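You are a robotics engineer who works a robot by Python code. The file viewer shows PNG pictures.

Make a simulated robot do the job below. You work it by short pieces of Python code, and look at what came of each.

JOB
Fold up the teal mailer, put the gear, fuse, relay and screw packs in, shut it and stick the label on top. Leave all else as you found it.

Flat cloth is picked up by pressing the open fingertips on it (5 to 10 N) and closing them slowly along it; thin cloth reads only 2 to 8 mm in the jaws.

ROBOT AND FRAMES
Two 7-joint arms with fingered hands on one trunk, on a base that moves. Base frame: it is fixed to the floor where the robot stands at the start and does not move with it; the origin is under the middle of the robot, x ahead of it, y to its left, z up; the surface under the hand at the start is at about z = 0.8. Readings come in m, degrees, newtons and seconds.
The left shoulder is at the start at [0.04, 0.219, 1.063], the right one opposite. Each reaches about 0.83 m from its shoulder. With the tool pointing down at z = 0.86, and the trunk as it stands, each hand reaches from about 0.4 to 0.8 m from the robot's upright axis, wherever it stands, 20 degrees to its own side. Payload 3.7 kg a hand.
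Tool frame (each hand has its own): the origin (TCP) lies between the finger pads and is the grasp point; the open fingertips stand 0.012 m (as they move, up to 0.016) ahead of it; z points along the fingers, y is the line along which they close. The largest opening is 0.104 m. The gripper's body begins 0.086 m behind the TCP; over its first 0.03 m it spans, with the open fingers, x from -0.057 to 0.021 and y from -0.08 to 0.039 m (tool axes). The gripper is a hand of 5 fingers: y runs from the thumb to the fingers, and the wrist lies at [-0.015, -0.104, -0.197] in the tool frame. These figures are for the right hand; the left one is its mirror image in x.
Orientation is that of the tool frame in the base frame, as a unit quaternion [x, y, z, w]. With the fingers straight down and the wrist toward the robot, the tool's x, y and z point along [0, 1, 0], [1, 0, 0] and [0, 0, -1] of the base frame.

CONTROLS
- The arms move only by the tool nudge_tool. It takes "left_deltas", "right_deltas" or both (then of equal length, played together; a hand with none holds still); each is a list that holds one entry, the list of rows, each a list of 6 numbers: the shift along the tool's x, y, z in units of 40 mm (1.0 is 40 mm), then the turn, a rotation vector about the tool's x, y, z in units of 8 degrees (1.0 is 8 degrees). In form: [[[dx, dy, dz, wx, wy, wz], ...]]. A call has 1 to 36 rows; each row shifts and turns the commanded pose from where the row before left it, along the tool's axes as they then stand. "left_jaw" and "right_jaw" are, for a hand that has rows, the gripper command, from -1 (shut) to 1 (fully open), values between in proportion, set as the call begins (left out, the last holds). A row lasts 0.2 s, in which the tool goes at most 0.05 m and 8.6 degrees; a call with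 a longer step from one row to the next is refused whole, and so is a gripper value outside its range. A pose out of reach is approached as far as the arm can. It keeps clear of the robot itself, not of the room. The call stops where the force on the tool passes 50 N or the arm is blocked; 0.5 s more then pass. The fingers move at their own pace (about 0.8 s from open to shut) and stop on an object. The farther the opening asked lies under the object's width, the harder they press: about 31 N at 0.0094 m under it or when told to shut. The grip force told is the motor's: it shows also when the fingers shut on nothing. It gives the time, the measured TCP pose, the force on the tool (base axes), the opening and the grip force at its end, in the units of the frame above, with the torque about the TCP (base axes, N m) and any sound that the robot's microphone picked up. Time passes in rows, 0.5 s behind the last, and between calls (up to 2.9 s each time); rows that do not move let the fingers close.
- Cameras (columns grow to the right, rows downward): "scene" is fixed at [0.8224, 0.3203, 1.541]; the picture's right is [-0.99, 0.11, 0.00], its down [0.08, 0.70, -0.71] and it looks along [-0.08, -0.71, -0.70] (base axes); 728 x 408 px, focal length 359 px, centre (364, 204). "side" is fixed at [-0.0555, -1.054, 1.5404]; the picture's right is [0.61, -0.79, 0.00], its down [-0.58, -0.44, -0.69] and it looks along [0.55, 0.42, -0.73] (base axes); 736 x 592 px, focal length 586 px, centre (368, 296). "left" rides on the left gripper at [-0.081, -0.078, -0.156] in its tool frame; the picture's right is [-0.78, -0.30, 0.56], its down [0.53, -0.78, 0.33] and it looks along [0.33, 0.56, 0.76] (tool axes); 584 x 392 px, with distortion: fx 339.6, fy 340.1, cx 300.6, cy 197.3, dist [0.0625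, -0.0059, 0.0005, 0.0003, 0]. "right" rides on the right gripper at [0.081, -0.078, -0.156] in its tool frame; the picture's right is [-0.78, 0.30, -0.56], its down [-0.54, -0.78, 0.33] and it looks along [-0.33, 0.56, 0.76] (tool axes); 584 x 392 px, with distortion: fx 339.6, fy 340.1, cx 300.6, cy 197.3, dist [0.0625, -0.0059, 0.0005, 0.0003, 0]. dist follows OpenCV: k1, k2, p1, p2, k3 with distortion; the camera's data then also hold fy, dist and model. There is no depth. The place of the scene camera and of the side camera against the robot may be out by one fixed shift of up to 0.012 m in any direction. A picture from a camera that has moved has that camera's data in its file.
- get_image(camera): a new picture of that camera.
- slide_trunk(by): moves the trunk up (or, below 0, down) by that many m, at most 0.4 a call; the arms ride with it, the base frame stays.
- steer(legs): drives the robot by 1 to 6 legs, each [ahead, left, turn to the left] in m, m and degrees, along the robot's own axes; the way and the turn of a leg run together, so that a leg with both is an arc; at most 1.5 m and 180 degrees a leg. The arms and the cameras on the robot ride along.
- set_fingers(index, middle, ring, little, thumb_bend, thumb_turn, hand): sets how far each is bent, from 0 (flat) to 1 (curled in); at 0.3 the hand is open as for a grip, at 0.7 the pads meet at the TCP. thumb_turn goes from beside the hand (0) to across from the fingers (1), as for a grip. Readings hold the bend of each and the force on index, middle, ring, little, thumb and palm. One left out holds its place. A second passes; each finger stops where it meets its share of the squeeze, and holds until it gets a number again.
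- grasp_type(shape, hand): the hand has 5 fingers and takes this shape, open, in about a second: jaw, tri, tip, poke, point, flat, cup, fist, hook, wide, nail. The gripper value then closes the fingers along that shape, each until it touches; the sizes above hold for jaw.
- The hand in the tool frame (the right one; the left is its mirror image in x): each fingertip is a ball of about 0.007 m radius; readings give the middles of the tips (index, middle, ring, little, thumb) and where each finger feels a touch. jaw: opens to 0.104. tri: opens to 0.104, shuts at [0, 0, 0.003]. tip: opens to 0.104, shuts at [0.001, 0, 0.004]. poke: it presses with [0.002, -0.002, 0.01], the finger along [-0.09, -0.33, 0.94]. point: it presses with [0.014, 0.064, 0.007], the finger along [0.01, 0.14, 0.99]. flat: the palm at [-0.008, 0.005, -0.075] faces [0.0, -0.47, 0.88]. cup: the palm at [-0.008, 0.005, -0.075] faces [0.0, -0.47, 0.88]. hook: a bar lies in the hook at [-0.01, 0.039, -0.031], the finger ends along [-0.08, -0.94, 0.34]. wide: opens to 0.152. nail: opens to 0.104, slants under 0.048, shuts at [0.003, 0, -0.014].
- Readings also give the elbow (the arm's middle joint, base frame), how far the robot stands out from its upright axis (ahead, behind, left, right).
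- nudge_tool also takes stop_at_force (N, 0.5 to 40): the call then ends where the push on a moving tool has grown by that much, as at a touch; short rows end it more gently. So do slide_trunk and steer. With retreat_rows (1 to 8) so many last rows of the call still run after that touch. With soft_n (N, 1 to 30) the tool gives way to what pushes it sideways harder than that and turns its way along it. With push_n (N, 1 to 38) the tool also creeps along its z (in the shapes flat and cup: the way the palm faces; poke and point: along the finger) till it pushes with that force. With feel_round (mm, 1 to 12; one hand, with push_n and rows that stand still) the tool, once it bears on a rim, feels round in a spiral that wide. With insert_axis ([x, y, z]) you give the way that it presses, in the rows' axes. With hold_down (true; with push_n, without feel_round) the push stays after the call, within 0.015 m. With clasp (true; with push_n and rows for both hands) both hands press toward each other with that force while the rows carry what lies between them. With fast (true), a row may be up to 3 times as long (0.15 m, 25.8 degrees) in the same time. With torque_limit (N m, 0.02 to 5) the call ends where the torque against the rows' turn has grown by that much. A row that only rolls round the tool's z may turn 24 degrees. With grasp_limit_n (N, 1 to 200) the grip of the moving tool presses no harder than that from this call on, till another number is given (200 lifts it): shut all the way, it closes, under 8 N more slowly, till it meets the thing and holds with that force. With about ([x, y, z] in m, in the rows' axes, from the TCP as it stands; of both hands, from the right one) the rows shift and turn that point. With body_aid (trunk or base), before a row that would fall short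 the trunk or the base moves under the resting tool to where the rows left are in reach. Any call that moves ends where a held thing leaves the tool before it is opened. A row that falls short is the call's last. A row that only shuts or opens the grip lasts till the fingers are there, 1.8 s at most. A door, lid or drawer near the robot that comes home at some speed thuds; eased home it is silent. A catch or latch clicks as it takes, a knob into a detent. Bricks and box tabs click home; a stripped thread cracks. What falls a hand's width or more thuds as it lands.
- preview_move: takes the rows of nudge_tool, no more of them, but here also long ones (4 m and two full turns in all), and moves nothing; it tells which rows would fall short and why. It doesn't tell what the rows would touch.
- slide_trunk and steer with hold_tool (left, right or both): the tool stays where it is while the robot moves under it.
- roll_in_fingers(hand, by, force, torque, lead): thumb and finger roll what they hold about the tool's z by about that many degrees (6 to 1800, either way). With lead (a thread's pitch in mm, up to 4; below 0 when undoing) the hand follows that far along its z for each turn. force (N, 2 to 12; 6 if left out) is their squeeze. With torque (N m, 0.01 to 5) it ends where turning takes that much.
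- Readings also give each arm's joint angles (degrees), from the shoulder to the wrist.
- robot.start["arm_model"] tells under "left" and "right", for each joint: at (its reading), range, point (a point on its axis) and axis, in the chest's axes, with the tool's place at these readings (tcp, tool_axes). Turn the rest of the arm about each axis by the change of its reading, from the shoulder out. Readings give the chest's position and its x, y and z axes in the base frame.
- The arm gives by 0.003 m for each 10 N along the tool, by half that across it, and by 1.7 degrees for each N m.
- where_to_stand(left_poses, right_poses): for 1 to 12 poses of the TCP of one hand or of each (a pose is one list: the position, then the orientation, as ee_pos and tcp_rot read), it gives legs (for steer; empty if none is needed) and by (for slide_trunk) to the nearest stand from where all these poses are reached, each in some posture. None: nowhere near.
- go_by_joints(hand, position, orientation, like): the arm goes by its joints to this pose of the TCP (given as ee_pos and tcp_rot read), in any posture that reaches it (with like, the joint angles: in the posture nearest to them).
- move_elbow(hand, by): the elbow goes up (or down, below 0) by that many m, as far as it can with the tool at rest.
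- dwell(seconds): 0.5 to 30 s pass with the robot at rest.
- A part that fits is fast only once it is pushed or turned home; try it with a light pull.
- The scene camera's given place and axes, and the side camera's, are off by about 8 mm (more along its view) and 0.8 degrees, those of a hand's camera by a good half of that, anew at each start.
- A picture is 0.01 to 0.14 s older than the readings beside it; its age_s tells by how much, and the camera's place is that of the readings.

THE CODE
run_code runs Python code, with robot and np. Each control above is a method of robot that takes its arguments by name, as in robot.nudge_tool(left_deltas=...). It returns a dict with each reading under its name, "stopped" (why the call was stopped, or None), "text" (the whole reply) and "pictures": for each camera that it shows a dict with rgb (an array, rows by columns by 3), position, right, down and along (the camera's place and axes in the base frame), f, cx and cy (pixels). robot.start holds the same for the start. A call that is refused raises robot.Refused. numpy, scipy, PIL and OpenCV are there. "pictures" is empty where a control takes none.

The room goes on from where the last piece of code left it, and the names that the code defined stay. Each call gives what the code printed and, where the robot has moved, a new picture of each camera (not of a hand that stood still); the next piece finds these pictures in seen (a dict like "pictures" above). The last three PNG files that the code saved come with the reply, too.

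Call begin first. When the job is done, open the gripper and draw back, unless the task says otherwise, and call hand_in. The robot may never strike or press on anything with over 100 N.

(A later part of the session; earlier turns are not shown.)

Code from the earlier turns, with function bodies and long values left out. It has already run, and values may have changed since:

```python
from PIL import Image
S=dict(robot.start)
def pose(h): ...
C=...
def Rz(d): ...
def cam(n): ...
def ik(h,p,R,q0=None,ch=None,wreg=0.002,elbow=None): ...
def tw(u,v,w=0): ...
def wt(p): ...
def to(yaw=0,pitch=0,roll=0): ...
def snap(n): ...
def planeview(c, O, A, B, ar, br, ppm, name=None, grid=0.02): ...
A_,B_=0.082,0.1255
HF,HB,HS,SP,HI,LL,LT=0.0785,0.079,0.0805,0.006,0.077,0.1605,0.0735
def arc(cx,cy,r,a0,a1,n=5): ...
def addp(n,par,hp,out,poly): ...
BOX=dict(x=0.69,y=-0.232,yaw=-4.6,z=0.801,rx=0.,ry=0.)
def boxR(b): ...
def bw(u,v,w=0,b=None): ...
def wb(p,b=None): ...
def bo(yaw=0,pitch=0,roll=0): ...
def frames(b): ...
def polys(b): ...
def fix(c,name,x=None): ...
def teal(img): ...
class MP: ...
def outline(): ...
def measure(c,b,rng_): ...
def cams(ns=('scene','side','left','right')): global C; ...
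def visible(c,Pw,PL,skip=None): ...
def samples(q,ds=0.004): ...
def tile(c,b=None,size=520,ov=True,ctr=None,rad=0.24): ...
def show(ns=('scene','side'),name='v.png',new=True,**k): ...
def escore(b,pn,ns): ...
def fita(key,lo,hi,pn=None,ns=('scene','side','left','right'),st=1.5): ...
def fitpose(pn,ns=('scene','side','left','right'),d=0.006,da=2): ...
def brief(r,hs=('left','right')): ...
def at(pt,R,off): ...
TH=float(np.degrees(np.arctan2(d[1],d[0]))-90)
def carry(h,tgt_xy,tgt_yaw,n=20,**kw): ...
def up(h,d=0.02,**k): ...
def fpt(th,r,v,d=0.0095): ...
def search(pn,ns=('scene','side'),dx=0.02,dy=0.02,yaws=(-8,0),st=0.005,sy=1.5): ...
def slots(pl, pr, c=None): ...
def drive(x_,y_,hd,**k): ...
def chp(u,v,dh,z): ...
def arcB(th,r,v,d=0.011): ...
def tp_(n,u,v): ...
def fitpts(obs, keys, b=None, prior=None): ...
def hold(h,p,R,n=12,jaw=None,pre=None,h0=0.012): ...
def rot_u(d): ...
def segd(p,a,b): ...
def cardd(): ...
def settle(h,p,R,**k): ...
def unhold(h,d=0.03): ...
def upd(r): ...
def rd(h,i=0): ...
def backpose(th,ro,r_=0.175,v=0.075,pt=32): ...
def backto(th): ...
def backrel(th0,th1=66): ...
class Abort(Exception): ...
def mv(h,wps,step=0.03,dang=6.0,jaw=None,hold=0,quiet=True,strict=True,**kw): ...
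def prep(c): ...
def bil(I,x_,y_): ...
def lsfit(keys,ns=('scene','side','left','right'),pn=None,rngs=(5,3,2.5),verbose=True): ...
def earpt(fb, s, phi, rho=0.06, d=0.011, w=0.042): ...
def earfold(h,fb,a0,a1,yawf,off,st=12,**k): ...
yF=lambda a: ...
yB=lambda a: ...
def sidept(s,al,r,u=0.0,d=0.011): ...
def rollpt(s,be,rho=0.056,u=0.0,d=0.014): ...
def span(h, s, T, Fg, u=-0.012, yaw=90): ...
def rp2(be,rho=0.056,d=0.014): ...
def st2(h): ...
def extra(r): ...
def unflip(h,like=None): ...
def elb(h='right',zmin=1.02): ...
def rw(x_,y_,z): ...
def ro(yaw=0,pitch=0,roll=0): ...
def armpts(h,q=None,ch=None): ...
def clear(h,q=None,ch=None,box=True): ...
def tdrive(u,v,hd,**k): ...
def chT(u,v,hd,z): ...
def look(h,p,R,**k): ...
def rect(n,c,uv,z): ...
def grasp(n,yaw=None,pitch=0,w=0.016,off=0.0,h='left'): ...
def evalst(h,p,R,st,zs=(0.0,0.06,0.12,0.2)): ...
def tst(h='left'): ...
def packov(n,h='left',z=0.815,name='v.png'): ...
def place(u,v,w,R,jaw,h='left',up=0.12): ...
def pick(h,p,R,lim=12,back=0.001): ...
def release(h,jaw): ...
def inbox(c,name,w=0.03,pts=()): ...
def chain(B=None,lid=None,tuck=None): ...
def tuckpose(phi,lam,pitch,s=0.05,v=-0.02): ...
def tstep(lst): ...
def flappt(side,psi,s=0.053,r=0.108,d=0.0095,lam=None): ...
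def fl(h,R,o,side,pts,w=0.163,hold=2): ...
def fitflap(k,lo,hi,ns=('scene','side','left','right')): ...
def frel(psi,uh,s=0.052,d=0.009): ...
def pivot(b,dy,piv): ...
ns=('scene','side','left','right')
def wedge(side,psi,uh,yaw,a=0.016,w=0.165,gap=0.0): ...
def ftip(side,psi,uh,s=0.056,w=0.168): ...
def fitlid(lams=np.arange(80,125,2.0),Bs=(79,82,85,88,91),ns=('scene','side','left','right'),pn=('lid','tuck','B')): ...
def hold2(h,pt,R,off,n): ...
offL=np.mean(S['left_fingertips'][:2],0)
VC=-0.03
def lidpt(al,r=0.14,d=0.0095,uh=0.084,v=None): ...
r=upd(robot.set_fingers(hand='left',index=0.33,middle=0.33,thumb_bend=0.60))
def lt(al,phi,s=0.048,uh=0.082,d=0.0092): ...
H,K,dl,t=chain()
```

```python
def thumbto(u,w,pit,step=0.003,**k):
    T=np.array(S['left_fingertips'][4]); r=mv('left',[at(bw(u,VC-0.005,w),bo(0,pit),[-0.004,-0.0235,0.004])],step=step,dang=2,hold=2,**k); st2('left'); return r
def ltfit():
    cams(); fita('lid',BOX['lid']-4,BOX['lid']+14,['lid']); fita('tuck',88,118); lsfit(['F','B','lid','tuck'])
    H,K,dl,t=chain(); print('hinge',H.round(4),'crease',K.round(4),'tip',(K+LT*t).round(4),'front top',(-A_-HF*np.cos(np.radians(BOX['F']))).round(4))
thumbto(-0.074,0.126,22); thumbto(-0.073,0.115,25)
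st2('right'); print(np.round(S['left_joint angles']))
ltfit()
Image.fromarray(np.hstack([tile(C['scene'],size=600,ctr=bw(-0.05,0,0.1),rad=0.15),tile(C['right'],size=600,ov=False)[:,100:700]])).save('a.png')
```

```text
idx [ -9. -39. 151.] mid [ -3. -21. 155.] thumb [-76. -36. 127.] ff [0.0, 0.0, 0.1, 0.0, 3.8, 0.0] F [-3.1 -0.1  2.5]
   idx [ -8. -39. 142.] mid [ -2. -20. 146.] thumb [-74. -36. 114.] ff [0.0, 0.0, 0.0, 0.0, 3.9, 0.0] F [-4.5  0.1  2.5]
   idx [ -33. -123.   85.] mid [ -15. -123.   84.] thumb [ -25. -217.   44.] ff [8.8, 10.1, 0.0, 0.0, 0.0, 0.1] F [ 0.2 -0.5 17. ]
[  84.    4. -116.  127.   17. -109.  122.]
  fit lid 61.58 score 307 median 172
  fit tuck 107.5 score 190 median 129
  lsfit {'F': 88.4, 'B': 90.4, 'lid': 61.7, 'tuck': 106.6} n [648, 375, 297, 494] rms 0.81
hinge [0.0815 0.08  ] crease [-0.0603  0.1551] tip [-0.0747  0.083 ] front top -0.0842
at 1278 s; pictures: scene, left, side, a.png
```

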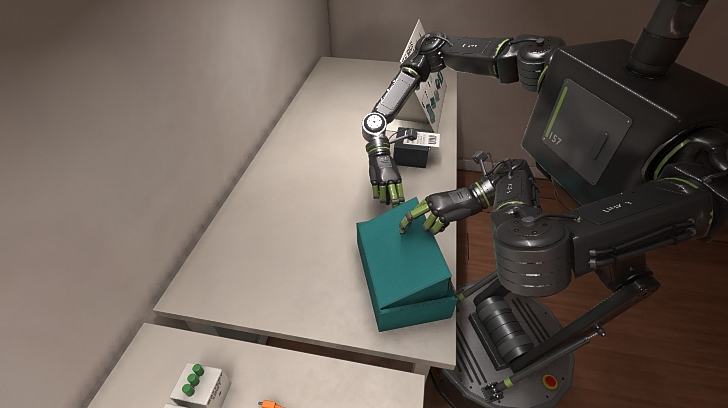

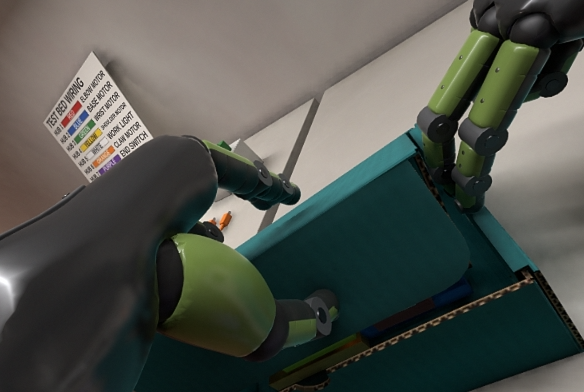

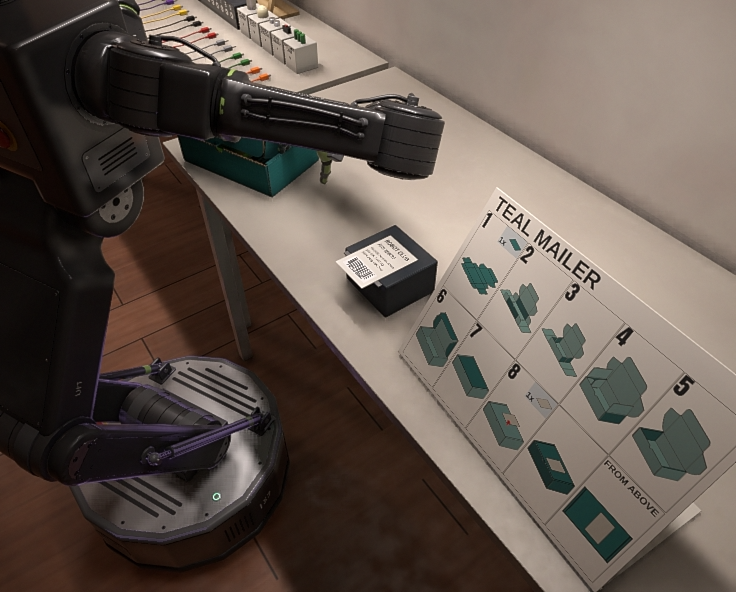

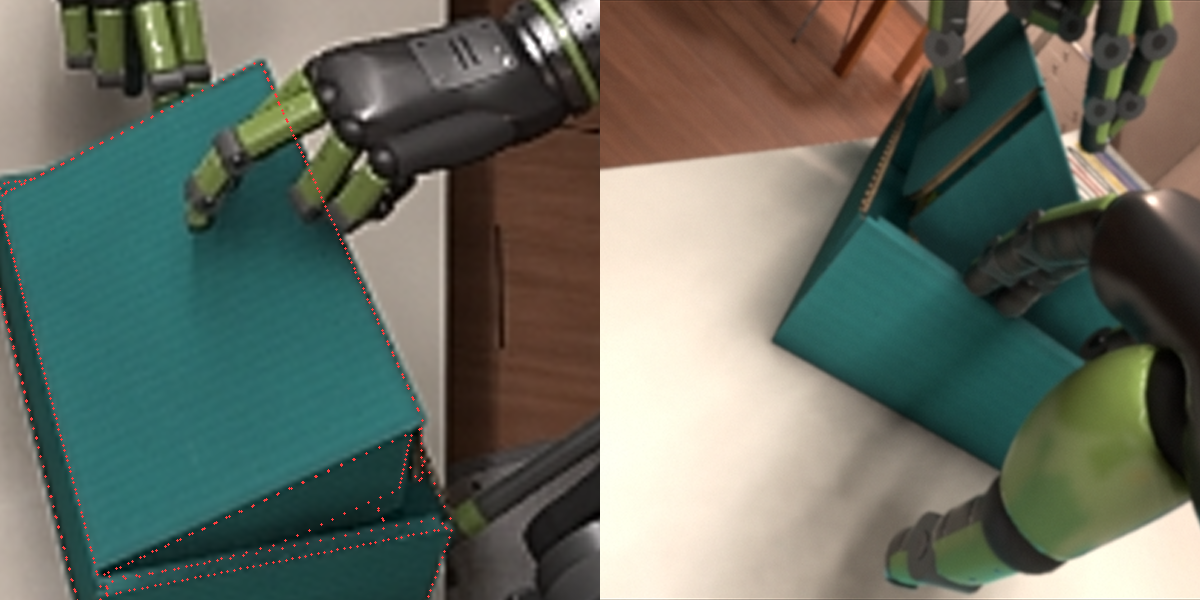

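```python
thumbto(-0.0755,0.106,25); thumbto(-0.079,0.097,25)
st2('right'); print(np.round(S['left_joint angles']))
ltfit()
Image.fromarray(np.hstack([tile(C['scene'],size=600,ctr=bw(-0.05,0,0.1),rad=0.15),tile(C['right'],size=600,ov=False)[:,100:700]])).save('a.png')
```

```text
idx [-10. -38. 135.] mid [ -5. -19. 139.] thumb [-76. -35. 106.] ff [0.1, 0.0, 0.1, 0.0, 3.2, 0.1] F [-3.2 -0.2  2.2]
   idx [-14. -39. 127.] mid [ -8. -20. 131.] thumb [-79. -36.  98.] ff [0.0, 0.1, 0.9, 0.0, 2.9, 0.0] F [-3.5  0.1  3. ]
   idx [ -33. -123.   85.] mid [ -15. -123.   85.] thumb [ -25. -217.   44.] ff [9.3, 11.6, 0.0, 0.1, 0.0, 0.0] F [-0.  -0.6 16.8]
[  82.    3. -118.  126.   15. -110.  123.]
  fit lid 68.24 score 289 median 203
  fit tuck 114 score 144 median 117
  lsfit {'F': 88.6, 'B': 90.3, 'lid': 68.0, 'tuck': 111.3} n [639, 378, 378, 455] rms 0.83
hinge [0.0815 0.08  ] crease [-0.0676  0.1392] tip [-0.0681  0.0657] front top -0.0839
at 1281 s; pictures: scene, left, side, a.png
```

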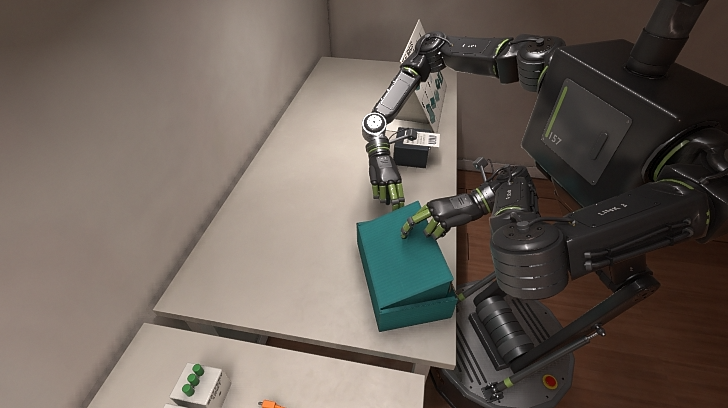

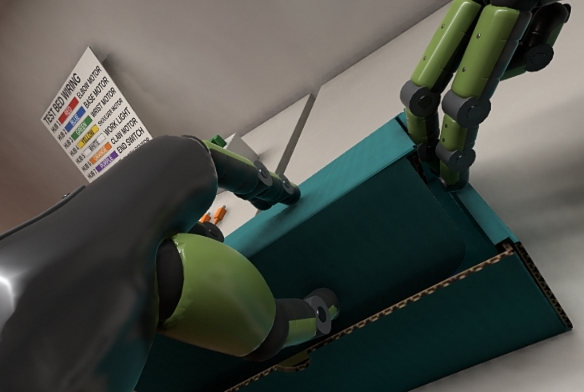

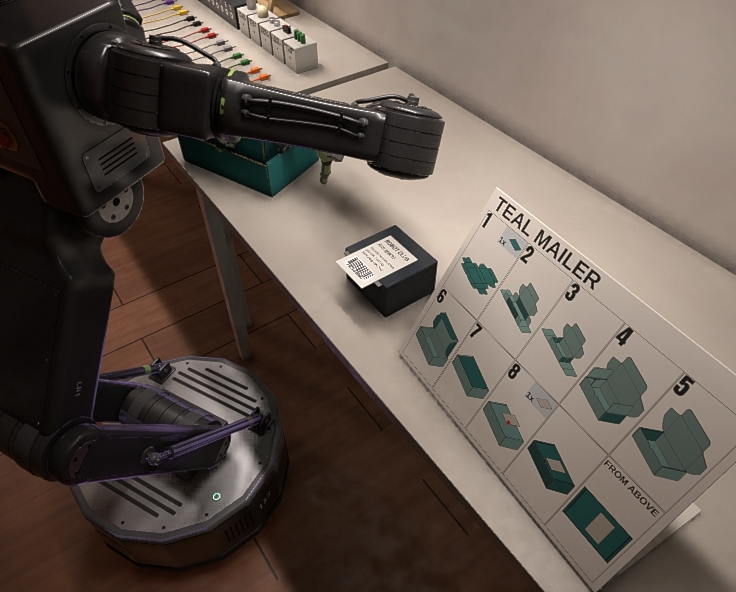

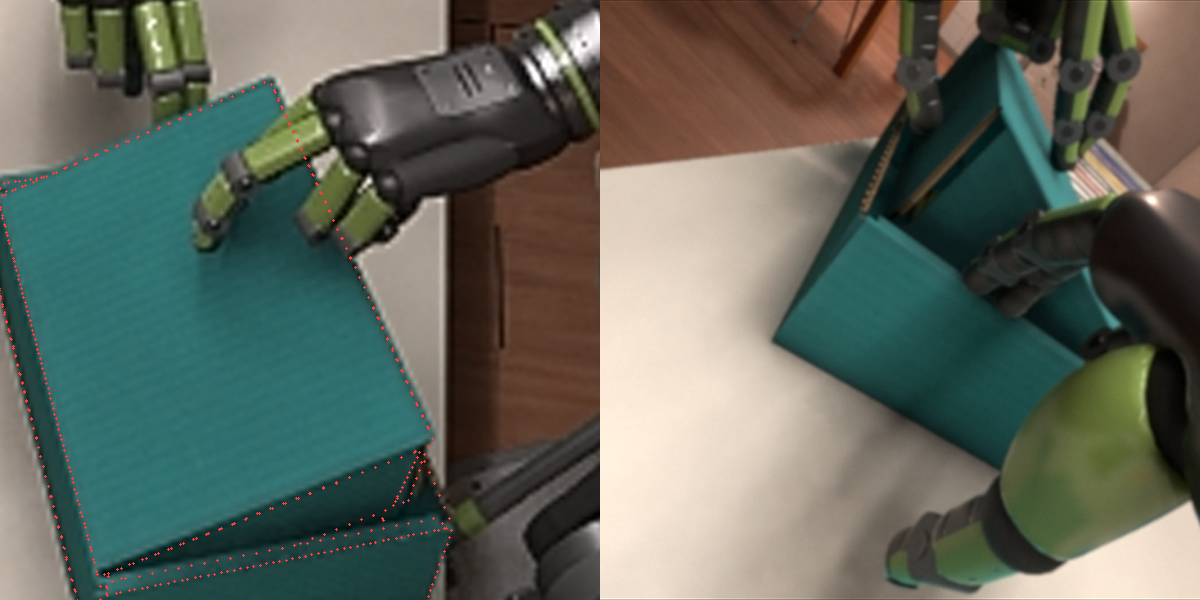

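```python
r=upd(robot.set_fingers(hand='left',thumb_bend=0.35)); st2('left')
def lidpress(al,r_,pit,step=0.003,**k):
    ft=np.array(S['left_fingertips']); 
    r=mv('left',[at(lidpt(al,r=r_,uh=0.0815,v=VC-0.008,d=0.009),bo(0,pit),ft[0])],step=step,dang=3,hold=2,**k); st2('left'); return r
lidpress(20,0.108,15); lidpress(16,0.115,5); lidpress(12,0.12,-2)
st2('right'); print(np.round(S['left_joint angles']))
BOX['lid']=76; BOX['tuck']=98; ltfit()
Image.fromarray(np.hstack([tile(C['scene'],size=600,ctr=bw(-0.05,0,0.1),rad=0.15),tile(C['right'],size=600,ov=False)[:,100:700]])).save('a.png')
```

```text
idx [-13. -38. 125.] mid [ -7. -20. 129.] thumb [-93. -33.  87.] ff [0.0, 0.1, 2.8, 0.0, 0.1, 0.0] F [-2.1  0.   2.4]
   idx [-18. -41. 124.] mid [ -9. -22. 129.] thumb [-99. -35. 103.] ff [3.6, 0.0, 0.0, 0.0, 0.0, 0.0] F [ 2.6 -0.6  2.4]
   idx [-20. -35. 124.] mid [-15. -17. 126.] thumb [-109.  -30.  115.] ff [4.8, 0.0, 0.0, 0.0, 0.0, 0.1] F [ 4.2 -1.   3.5]
   idx [-35. -36. 116.] mid [-30. -18. 117.] thumb [-125.  -32.  118.] ff [8.1, 0.0, 0.0, 0.0, 0.0, 0.0] F [4.5 1.1 7.4]
   idx [ -32. -123.   87.] mid [ -16. -123.   86.] thumb [ -24. -218.   45.] ff [9.6, 34.8, 0.0, 0.0, 0.0, 0.1] F [-0.6 -1.8 15.9]
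[  83.   11. -100.  125.   45.  -97.  110.]
  fit lid 76.5 score 203 median 148
  fit tuck 87.5 score 93 median 75
  lsfit {'F': 87.6, 'B': 92.5, 'lid': 73.1, 'tuck': 86.9} n [472, 273, 269, 357] rms 1.10
hinge [0.0786 0.0799] crease [-0.0769  0.1198] tip [-0.099   0.0497] front top -0.0853
at 1287 s; pictures: scene, left, side, a.png
```

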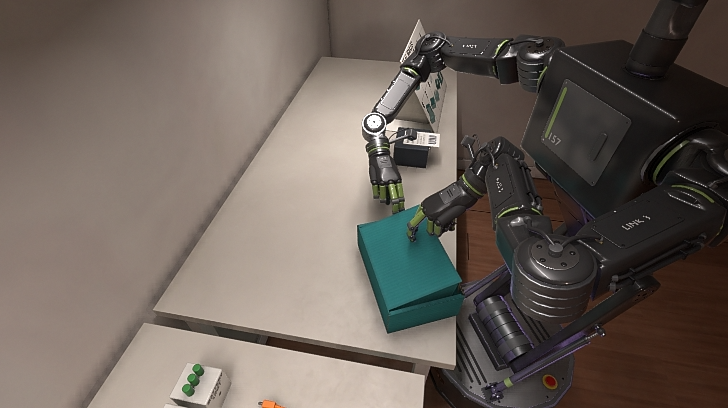

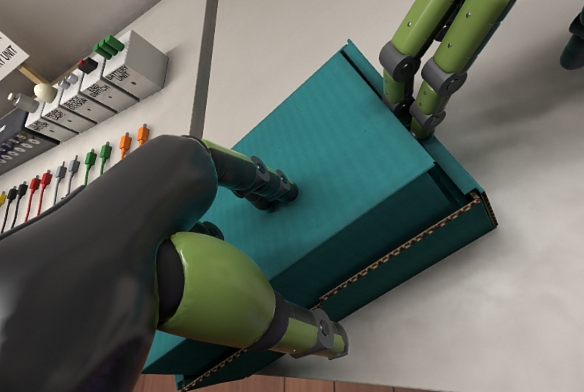

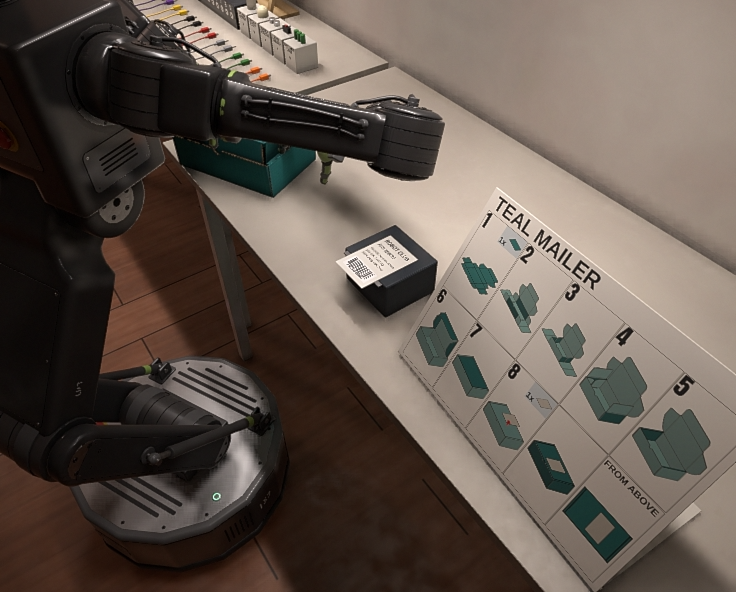

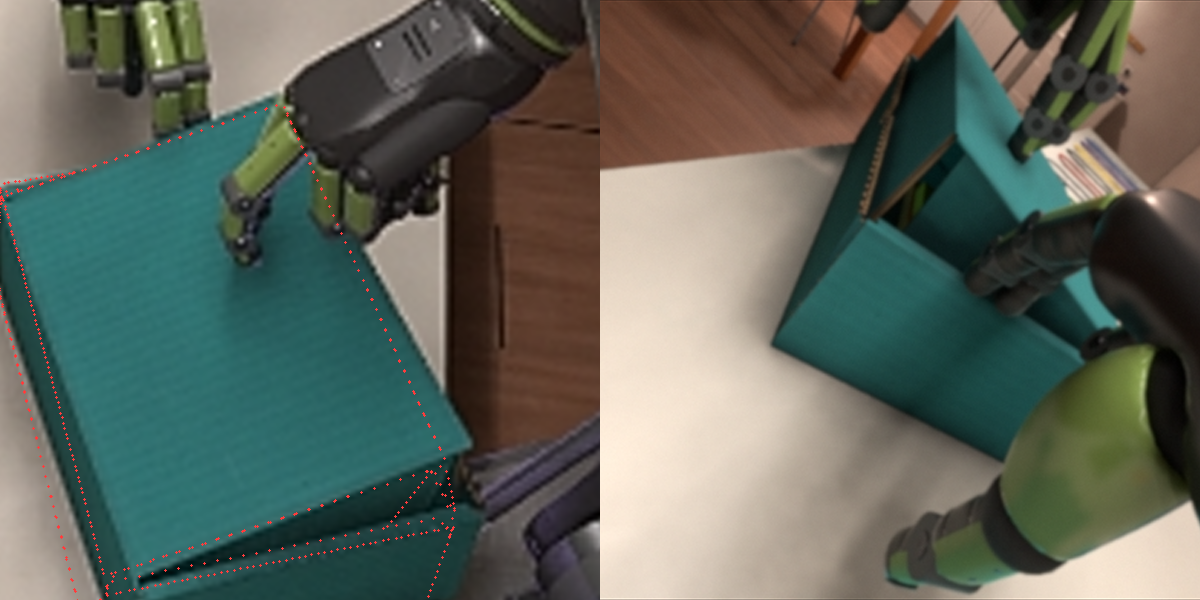

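```python
p,R=pose('right'); Bz=Rz(BOX['yaw'])
mv('right',[(p+Bz@[0,-0.008,0.007],R),(p+Bz@[0,-0.03,0.025],R),(p+Bz@[0,-0.04,0.05],R)],step=0.004,hold=1,strict=False); st2('right'); st2('left')
cams(); BP=dict(BOX,F=88,B=90,lid=77,tuck=100); piv=bw(-0.02,-0.122,0)
sc_=[(escore(pivot(BP,d,piv),['base','F','SR','SL','spR','spL'],ns),d) for d in np.arange(-4,10,0.5)]
print(max(sc_)); BOX.update(pivot(BP,float(max(sc_)[1]),piv))
lsfit(['x','y','yaw'],pn=['base','F','SR','SL','spR','spL']); fita('lid',68,92,['lid']); lsfit(['x','y','yaw','F','B','lid'])
print(wt(polys(BOX)['base']).round(3)); st2('left')
show(('scene','side','right'),size=440,new=False)
```

```text
idx [ -35. -160.  124.] mid [ -18. -161.  124.] thumb [ -27. -257.   86.] ff [0.0, 0.0, 0.0, 0.0, 0.0, 0.0] F [-0.1 -0.1  0.3]
   idx [-29. -36. 112.] mid [-30. -19. 112.] thumb [-138.  -31.  118.] ff [0.1, 0.1, 0.1, 0.0, 0.1, 0.0] F [-0.2  0.2 -0.4]
(np.float64(495.0905899075398), np.float64(3.5))
  lsfit {'x': 0.6648, 'y': -0.1698, 'yaw': 7.3} n [238, 294, 170, 273] rms 0.73
  fit lid 79.5 score 389 median 265
  lsfit {'x': 0.6646, 'y': -0.1706, 'yaw': 7.3, 'F': 89.1, 'B': 91.1, 'lid': 77.3} n [609, 397, 463, 641] rms 0.79
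[[ 0.153 -0.054  0.001]
 [ 0.258 -0.282  0.001]
 [ 0.11  -0.351  0.001]
 [ 0.004 -0.123  0.001]]
   idx [-21. -23. 112.] mid [-21.  -7. 112.] thumb [-130.  -14.  118.] ff [0.1, 0.1, 0.1, 0.0, 0.1, 0.0] F [-0.2  0.2 -0.4]
at 1292 s; pictures: scene, right, left, side, v.png
```

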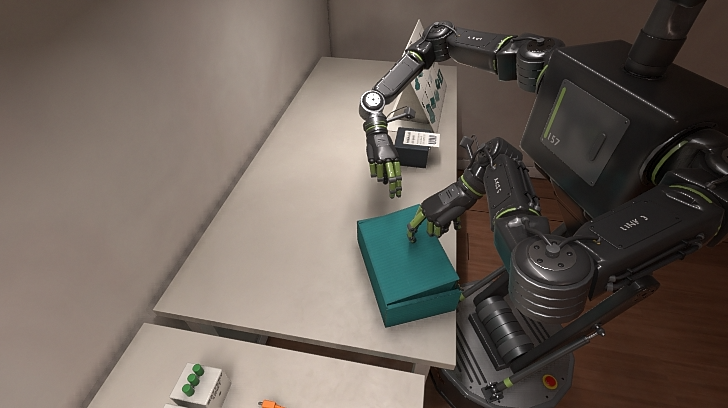

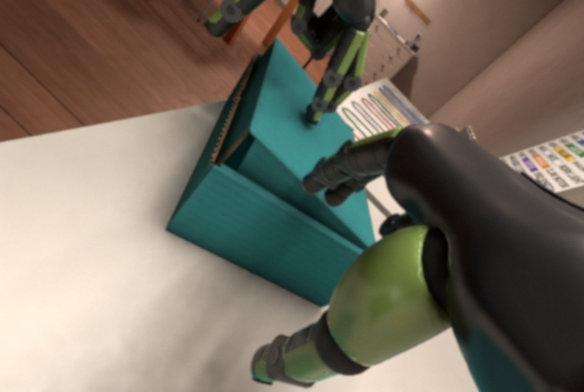

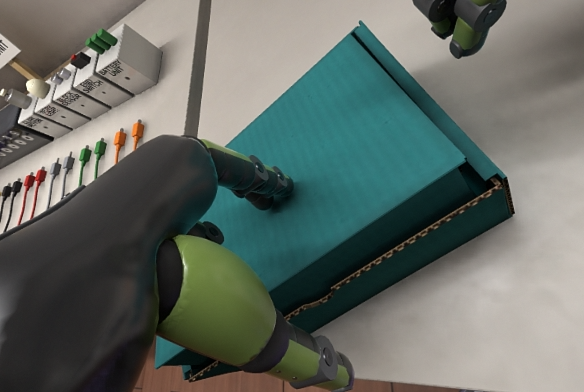

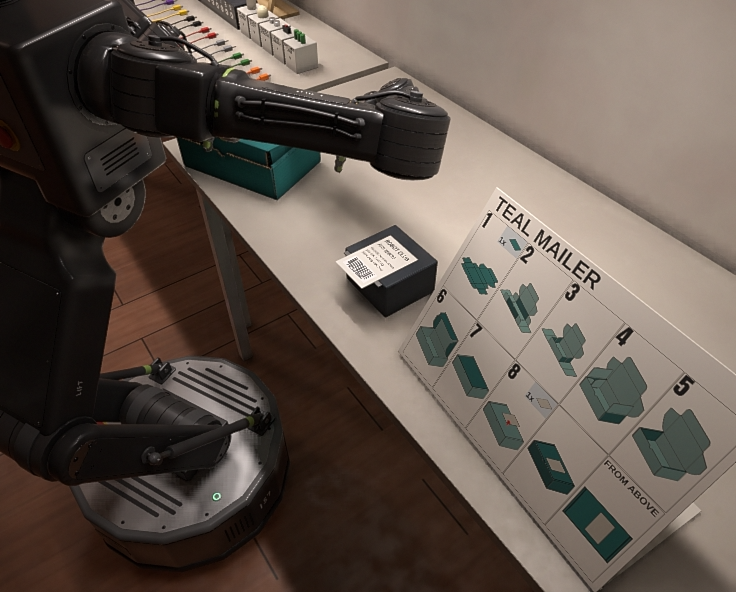

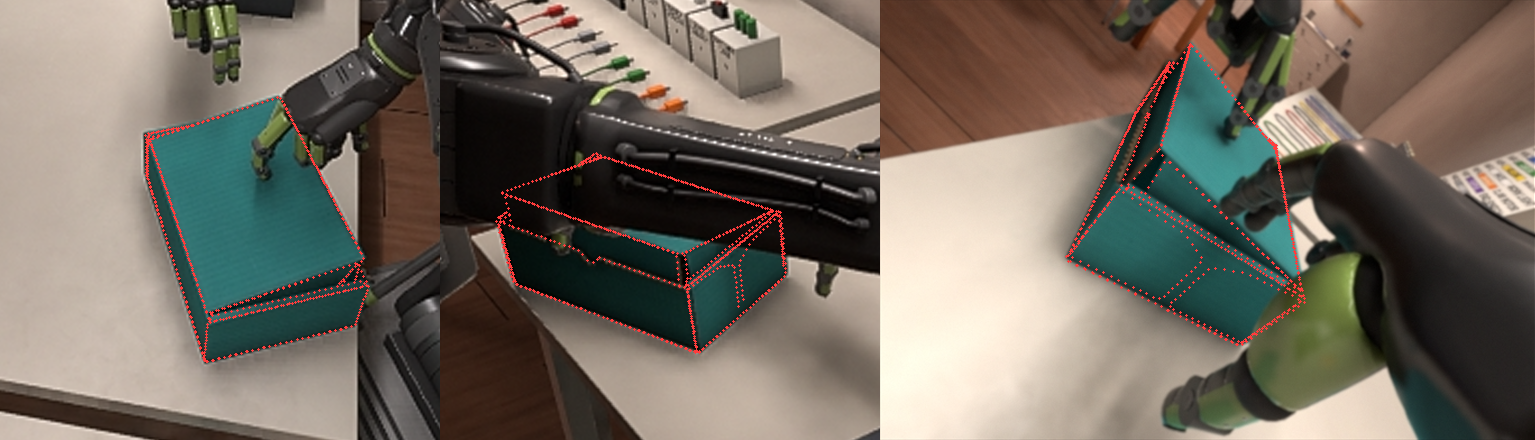

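```python
ft=np.array(S['left_fingertips']); o2=ft[:2].mean(0); Rc=bo(0,-3)
mv('left',[at(bw(-0.021,-0.012,0.122),Rc,o2),at(bw(-0.05,-0.003,0.128),Rc,o2)],step=0.008,hold=1); st2('left')
for w in (0.110,0.102,0.096):
    r=mv('left',[at(bw(-0.051,-0.003,w),Rc,o2)],step=0.003,hold=2,strict=False); st2('left')
    if np.linalg.norm(S.get('left_mean force'))>10: break
r=mv('left',[at(bw(-0.051,-0.003,0.080),Rc,o2)],step=0.002,stop_at_force=7); st2('left'); print(r['stopped'])
cams(); fita('lid',78,96,['lid']); lsfit(['x','y','yaw','F','B','lid'])
show(('scene','side','right'),size=440,new=False)
```

```text
idx [-49. -11. 128.] mid [-50.   6. 128.] thumb [-158.   -6.  135.] ff [0.0, 0.0, 0.0, 0.0, 0.0, 0.0] F [ 0.2 -0.2 -0.4]
   idx [-52. -12. 109.] mid [-53.   6. 108.] thumb [-161.   -6.  116.] ff [0.0, 1.4, 0.1, 0.0, 0.0, 0.0] F [ 0.6 -0.1  1.3]
   idx [-51. -11. 102.] mid [-51.   6. 104.] thumb [-160.   -5.  110.] ff [0.1, 0.1, 0.0, 0.0, 0.0, 0.1] F [ 0.4 -0.2  0.6]
   idx [-50. -12.  96.] mid [-50.   6.  96.] thumb [-160.   -6.  103.] ff [0.1, 0.0, 0.1, 0.0, 0.0, 0.0] F [-0.2  0.1  0.4]
   idx [-49. -10.  86.] mid [-46.   5.  87.] thumb [-158.   -6.   92.] ff [0.0, 0.1, 0.0, 0.0, 0.1, 0.1] F [ 0.8 -0.4  0.7]
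stopped in row 9 (left hand): the force on the tool changed by as much as was asked; the commanded pose now lies on the row's line, as far along as the tool got
  fit lid 88.5 score 374 median 255
  lsfit {'x': 0.6657, 'y': -0.1701, 'yaw': 7.2, 'F': 88.8, 'B': 91.2, 'lid': 90.5} n [808, 319, 393, 668] rms 0.74
at 1302 s; pictures: scene, left, side, v.png
```

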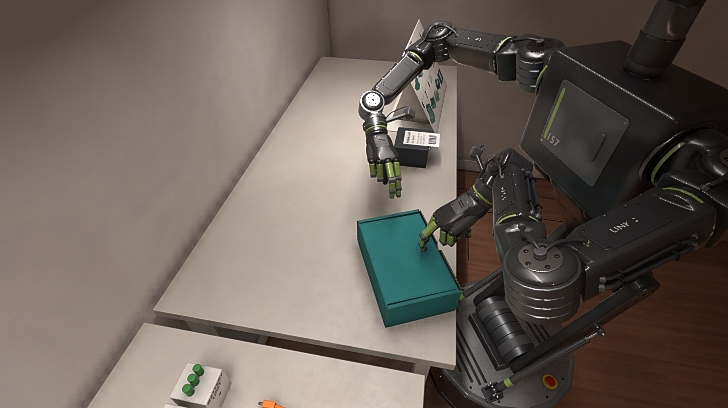

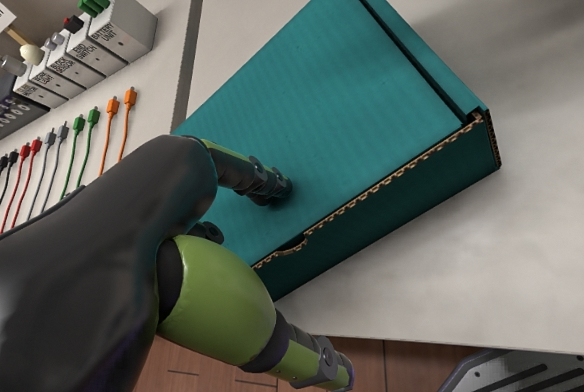

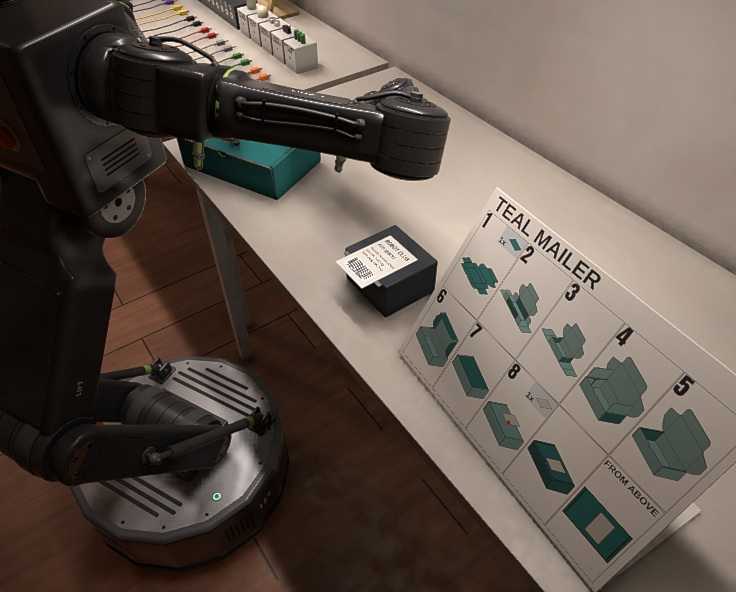

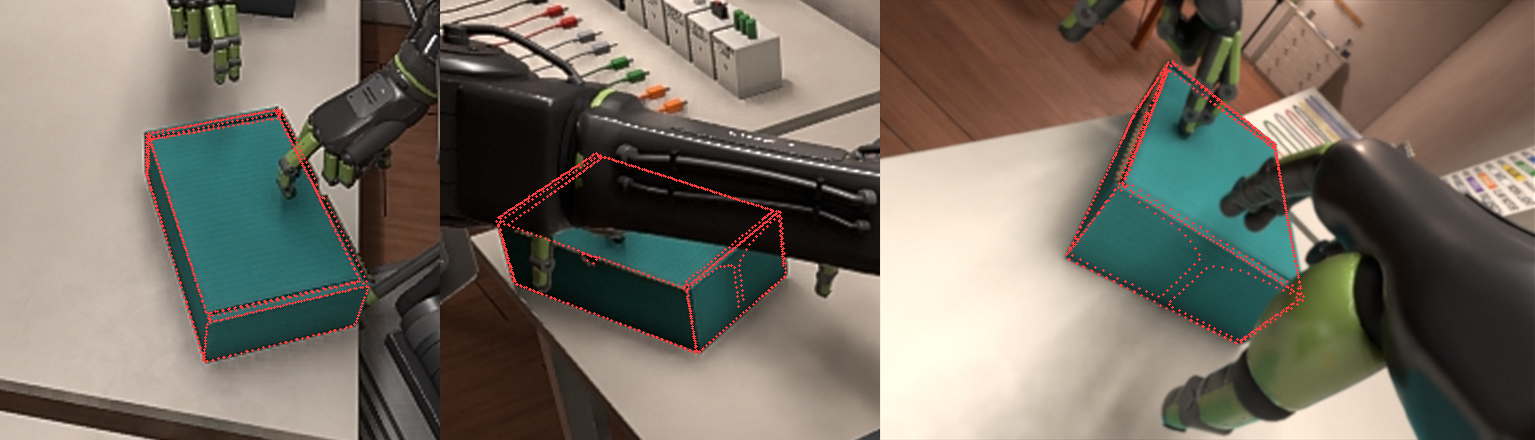

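```python
p,R=pose('left')
mv('left',[(p+[0,0,0.03],R)],step=0.01)
mv('left',[(bw(-0.03,0.12,0.2),bo(-10,0))],step=0.025)
mv('right',[(bw(-0.03,-0.2,0.2),bo(60,5))],step=0.025,dang=5)
r=upd(robot.dwell(seconds=5)); print(r.get('heard'))
cams(); fita('lid',82,96,['lid'],st=1); lsfit(['x','y','yaw','F','B','lid'])
Image.fromarray(np.hstack([tile(C['scene'],size=600,ov=False,rad=0.17),tile(C['side'],size=600,ov=False,rad=0.17)])).save('a.png')
print(np.round(S['left_joint angles']),np.round(S['right_joint angles']),S['trunk travel left (down, up)'])
```

```text
None
  fit lid 90 score 486 median 369
  lsfit {'x': 0.666, 'y': -0.1706, 'yaw': 7.5, 'F': 89.0, 'B': 91.0, 'lid': 90.5} n [767, 319, 479, 866] rms 0.65
[ 95.  45. -93. 136.  56. -81.  82.] [ 90.  80. -91. 126. 100. -48. -16.] [-0.43, 0.041]
at 1312 s; pictures: scene, right, left, side, a.png
```

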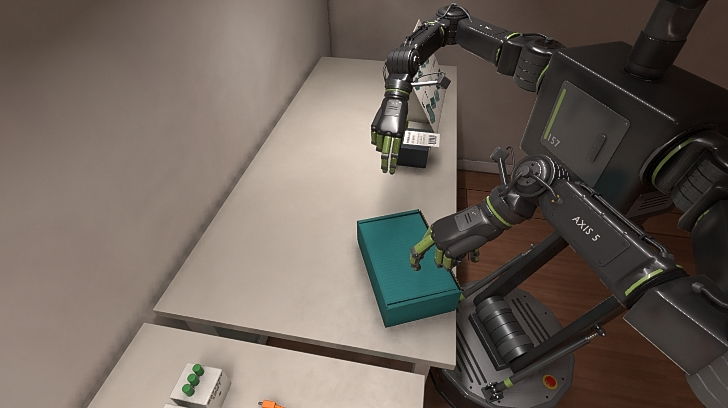

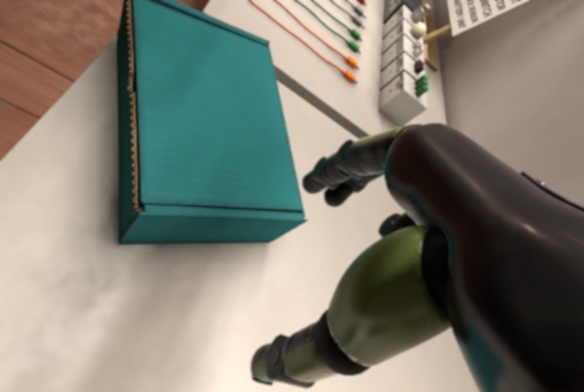

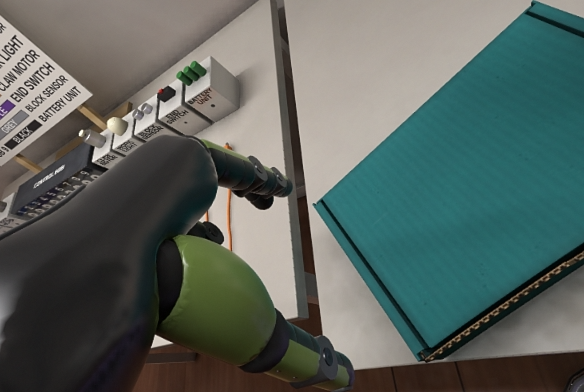

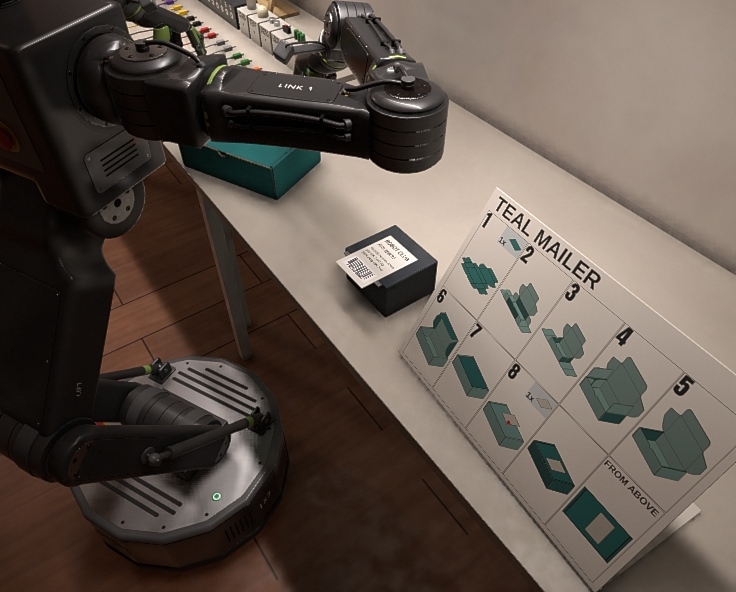

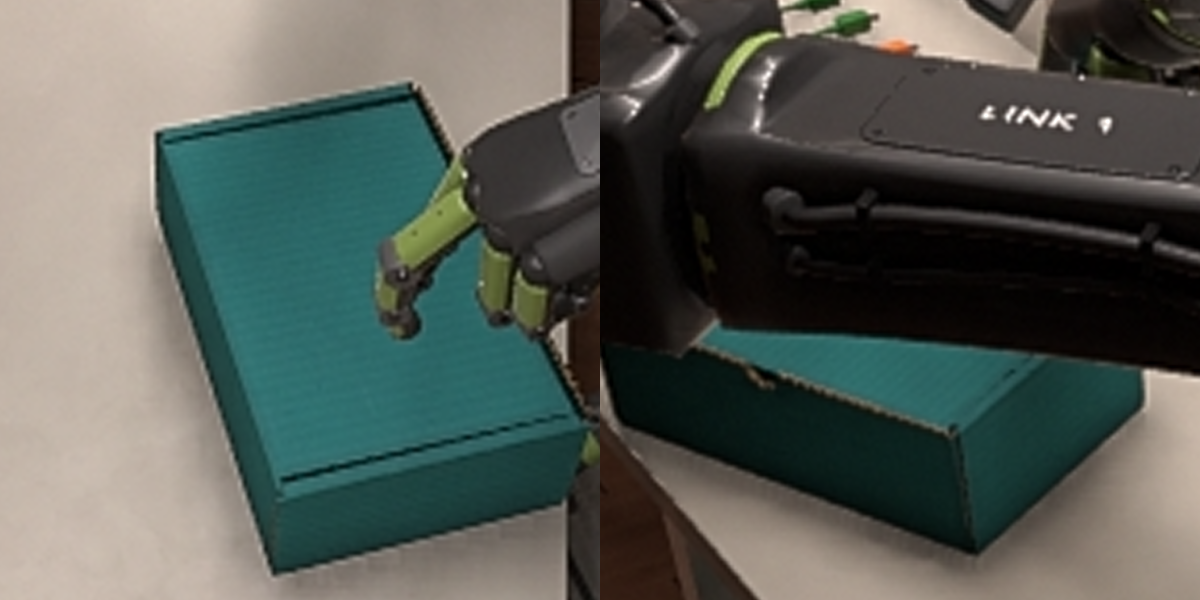

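```python
mv('right',[(rw(0.40,-0.24,1.15),ro(25))],step=0.03,dang=5)
mv('left',[(rw(0.42,0.20,1.10),ro(-20))],step=0.03,dang=5)
print(np.round(S['left_joint angles']),np.round(S['right_joint angles']))
r=upd(robot.steer(legs=[[-0.22,0,0],[0,0,float(TH-S['robot x, y, heading'][2])]])); print(r['stopped'],r['robot x, y, heading'],clear('right'))
tdrive(-0.48,-0.80,0); print(clear('right'),clear('left'))
r=upd(robot.grasp_type(shape='tri',hand='left'))
c1=look('left',tw(0.0,-0.62,0.16),to(0,10),step=0.03,dang=5)
Image.fromarray(np.asarray(c1['rgb']).astype(np.uint8)).resize((1168,784),Image.BICUBIC).save('a.png')
```

```text
[104.  65. -84. 127.  81. -74.  45.] [115.  72. -85. 124.  95. -77.  30.]
None [0.0271, -0.2502, -17.3] (0.251, 'card', 'fing')
robot [-0.0981, -0.5561, -17.2] None
(0.246, 'card', 'fing') (0.221, 'printer', 'fing')
(0.085, 'printer', 'fing') [ 84.  54. -95. 127.  34. -74.  83.]
at 1324 s; pictures: scene, right, left, side, a.png
```

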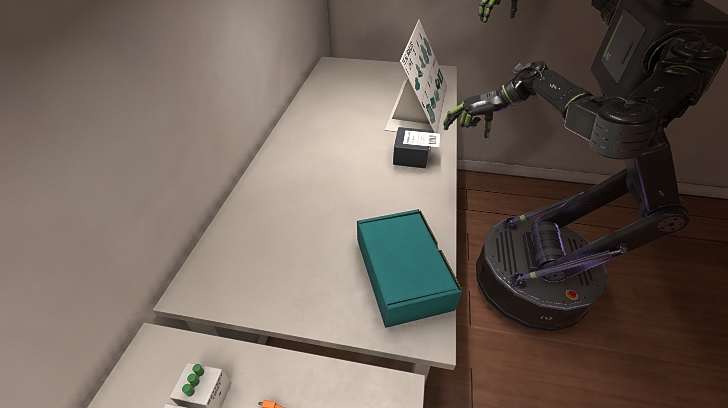

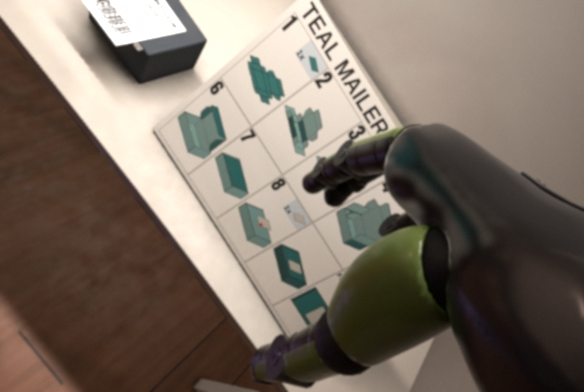

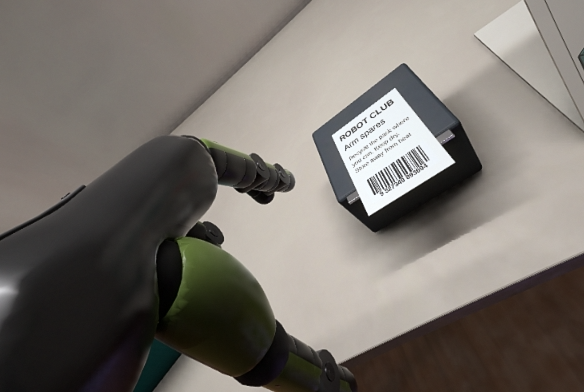

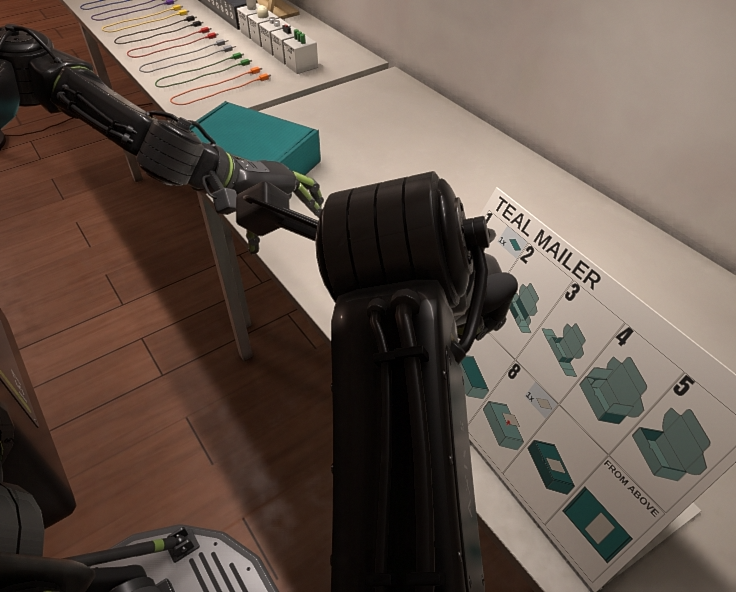

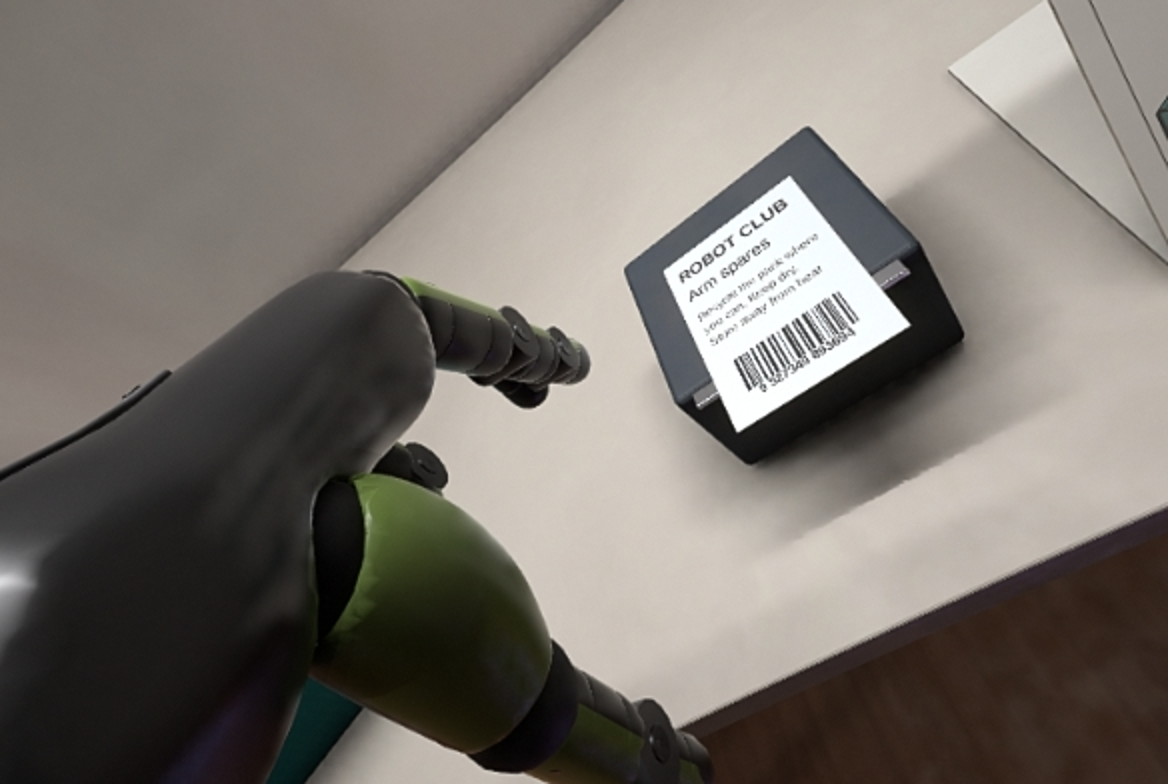

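```python
cs1=fix(cam('scene'),'scene')
for z in (1.195,1.10,1.03,0.97):
  for su in (-0.48,-0.54):
    ch=chT(su,-0.80,0,z); q=np.array(S['left_joint angles']); o=[]
    for pit,ez in((30,-0.05),(55,-0.12),(78,-0.2)):
        q,e,a,el=ik('left',tw(0.085,-0.687,0.075),to(2.4,pit),q,ch=ch,elbow=ez)
    P_,Rr,N=armpts('left',q,ch); t_=wt(P_); dT=(np.hypot(np.minimum(t_[:,0],0),np.maximum(t_[:,2],0))-Rr); 
    print(z,su,np.round(q),round(float(e),4),wt(el).round(2),'table',round(dT.min(),3),N[dT.argmin()],'R',clear('right',None,ch))
c2=look('left',tw(0.02,-0.66,0.125),to(0,35),step=0.02,dang=5)
Image.fromarray(np.asarray(c2['rgb']).astype(np.uint8)).resize((1168,784),Image.BICUBIC).save('a.png')
```

```text
1.195 -0.48 [  51.   23. -111.   77.  -63.  -95.  130.] 0.0 [-0.21 -0.47  0.2 ] table 0.005 thumb R (0.25, 'card', 'fing')
1.195 -0.54 [  53.   18. -107.   63.  -62.  -86.  137.] 0.0 [-0.26 -0.5   0.2 ] table 0.005 thumb R (0.273, 'wallR', 'elbow')
1.1 -0.48 [ 46.  32. -89.  97. -70. -82. 112.] 0.0 [-0.24 -0.43  0.11] table 0.005 thumb R (0.201, 'card', 'fing')
1.1 -0.54 [ 48.  28. -84.  84. -69. -73. 118.] 0.0 [-0.28 -0.45  0.11] table 0.005 thumb R (0.253, 'card', 'fing')
1.03 -0.48 [ 44.  35. -76. 108. -66. -74. 100.] 0.0 [-0.25 -0.41  0.04] table 0.005 thumb R (0.165, 'card', 'fing')
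1.03 -0.54 [ 46.  30. -71.  95. -66. -66. 105.] 0.0 [-0.29 -0.44  0.04] table 0.005 thumb R (0.217, 'card', 'fing')
0.97 -0.48 [ 43.  34. -66. 115. -60. -69.  89.] 0.0 [-0.25 -0.42 -0.02] table 0.005 thumb R (0.135, 'card', 'fing')
0.97 -0.54 [ 45.  29. -61. 102. -60. -60.  93.] 0.0 [-0.29 -0.44 -0.02] table 0.005 thumb R (0.186, 'card', 'fing')
(0.061, 'printer', 'fing') [  68.   45. -103.  125.  -13.  -82.  101.]
at 1331 s; pictures: scene, left, side, a.png
```

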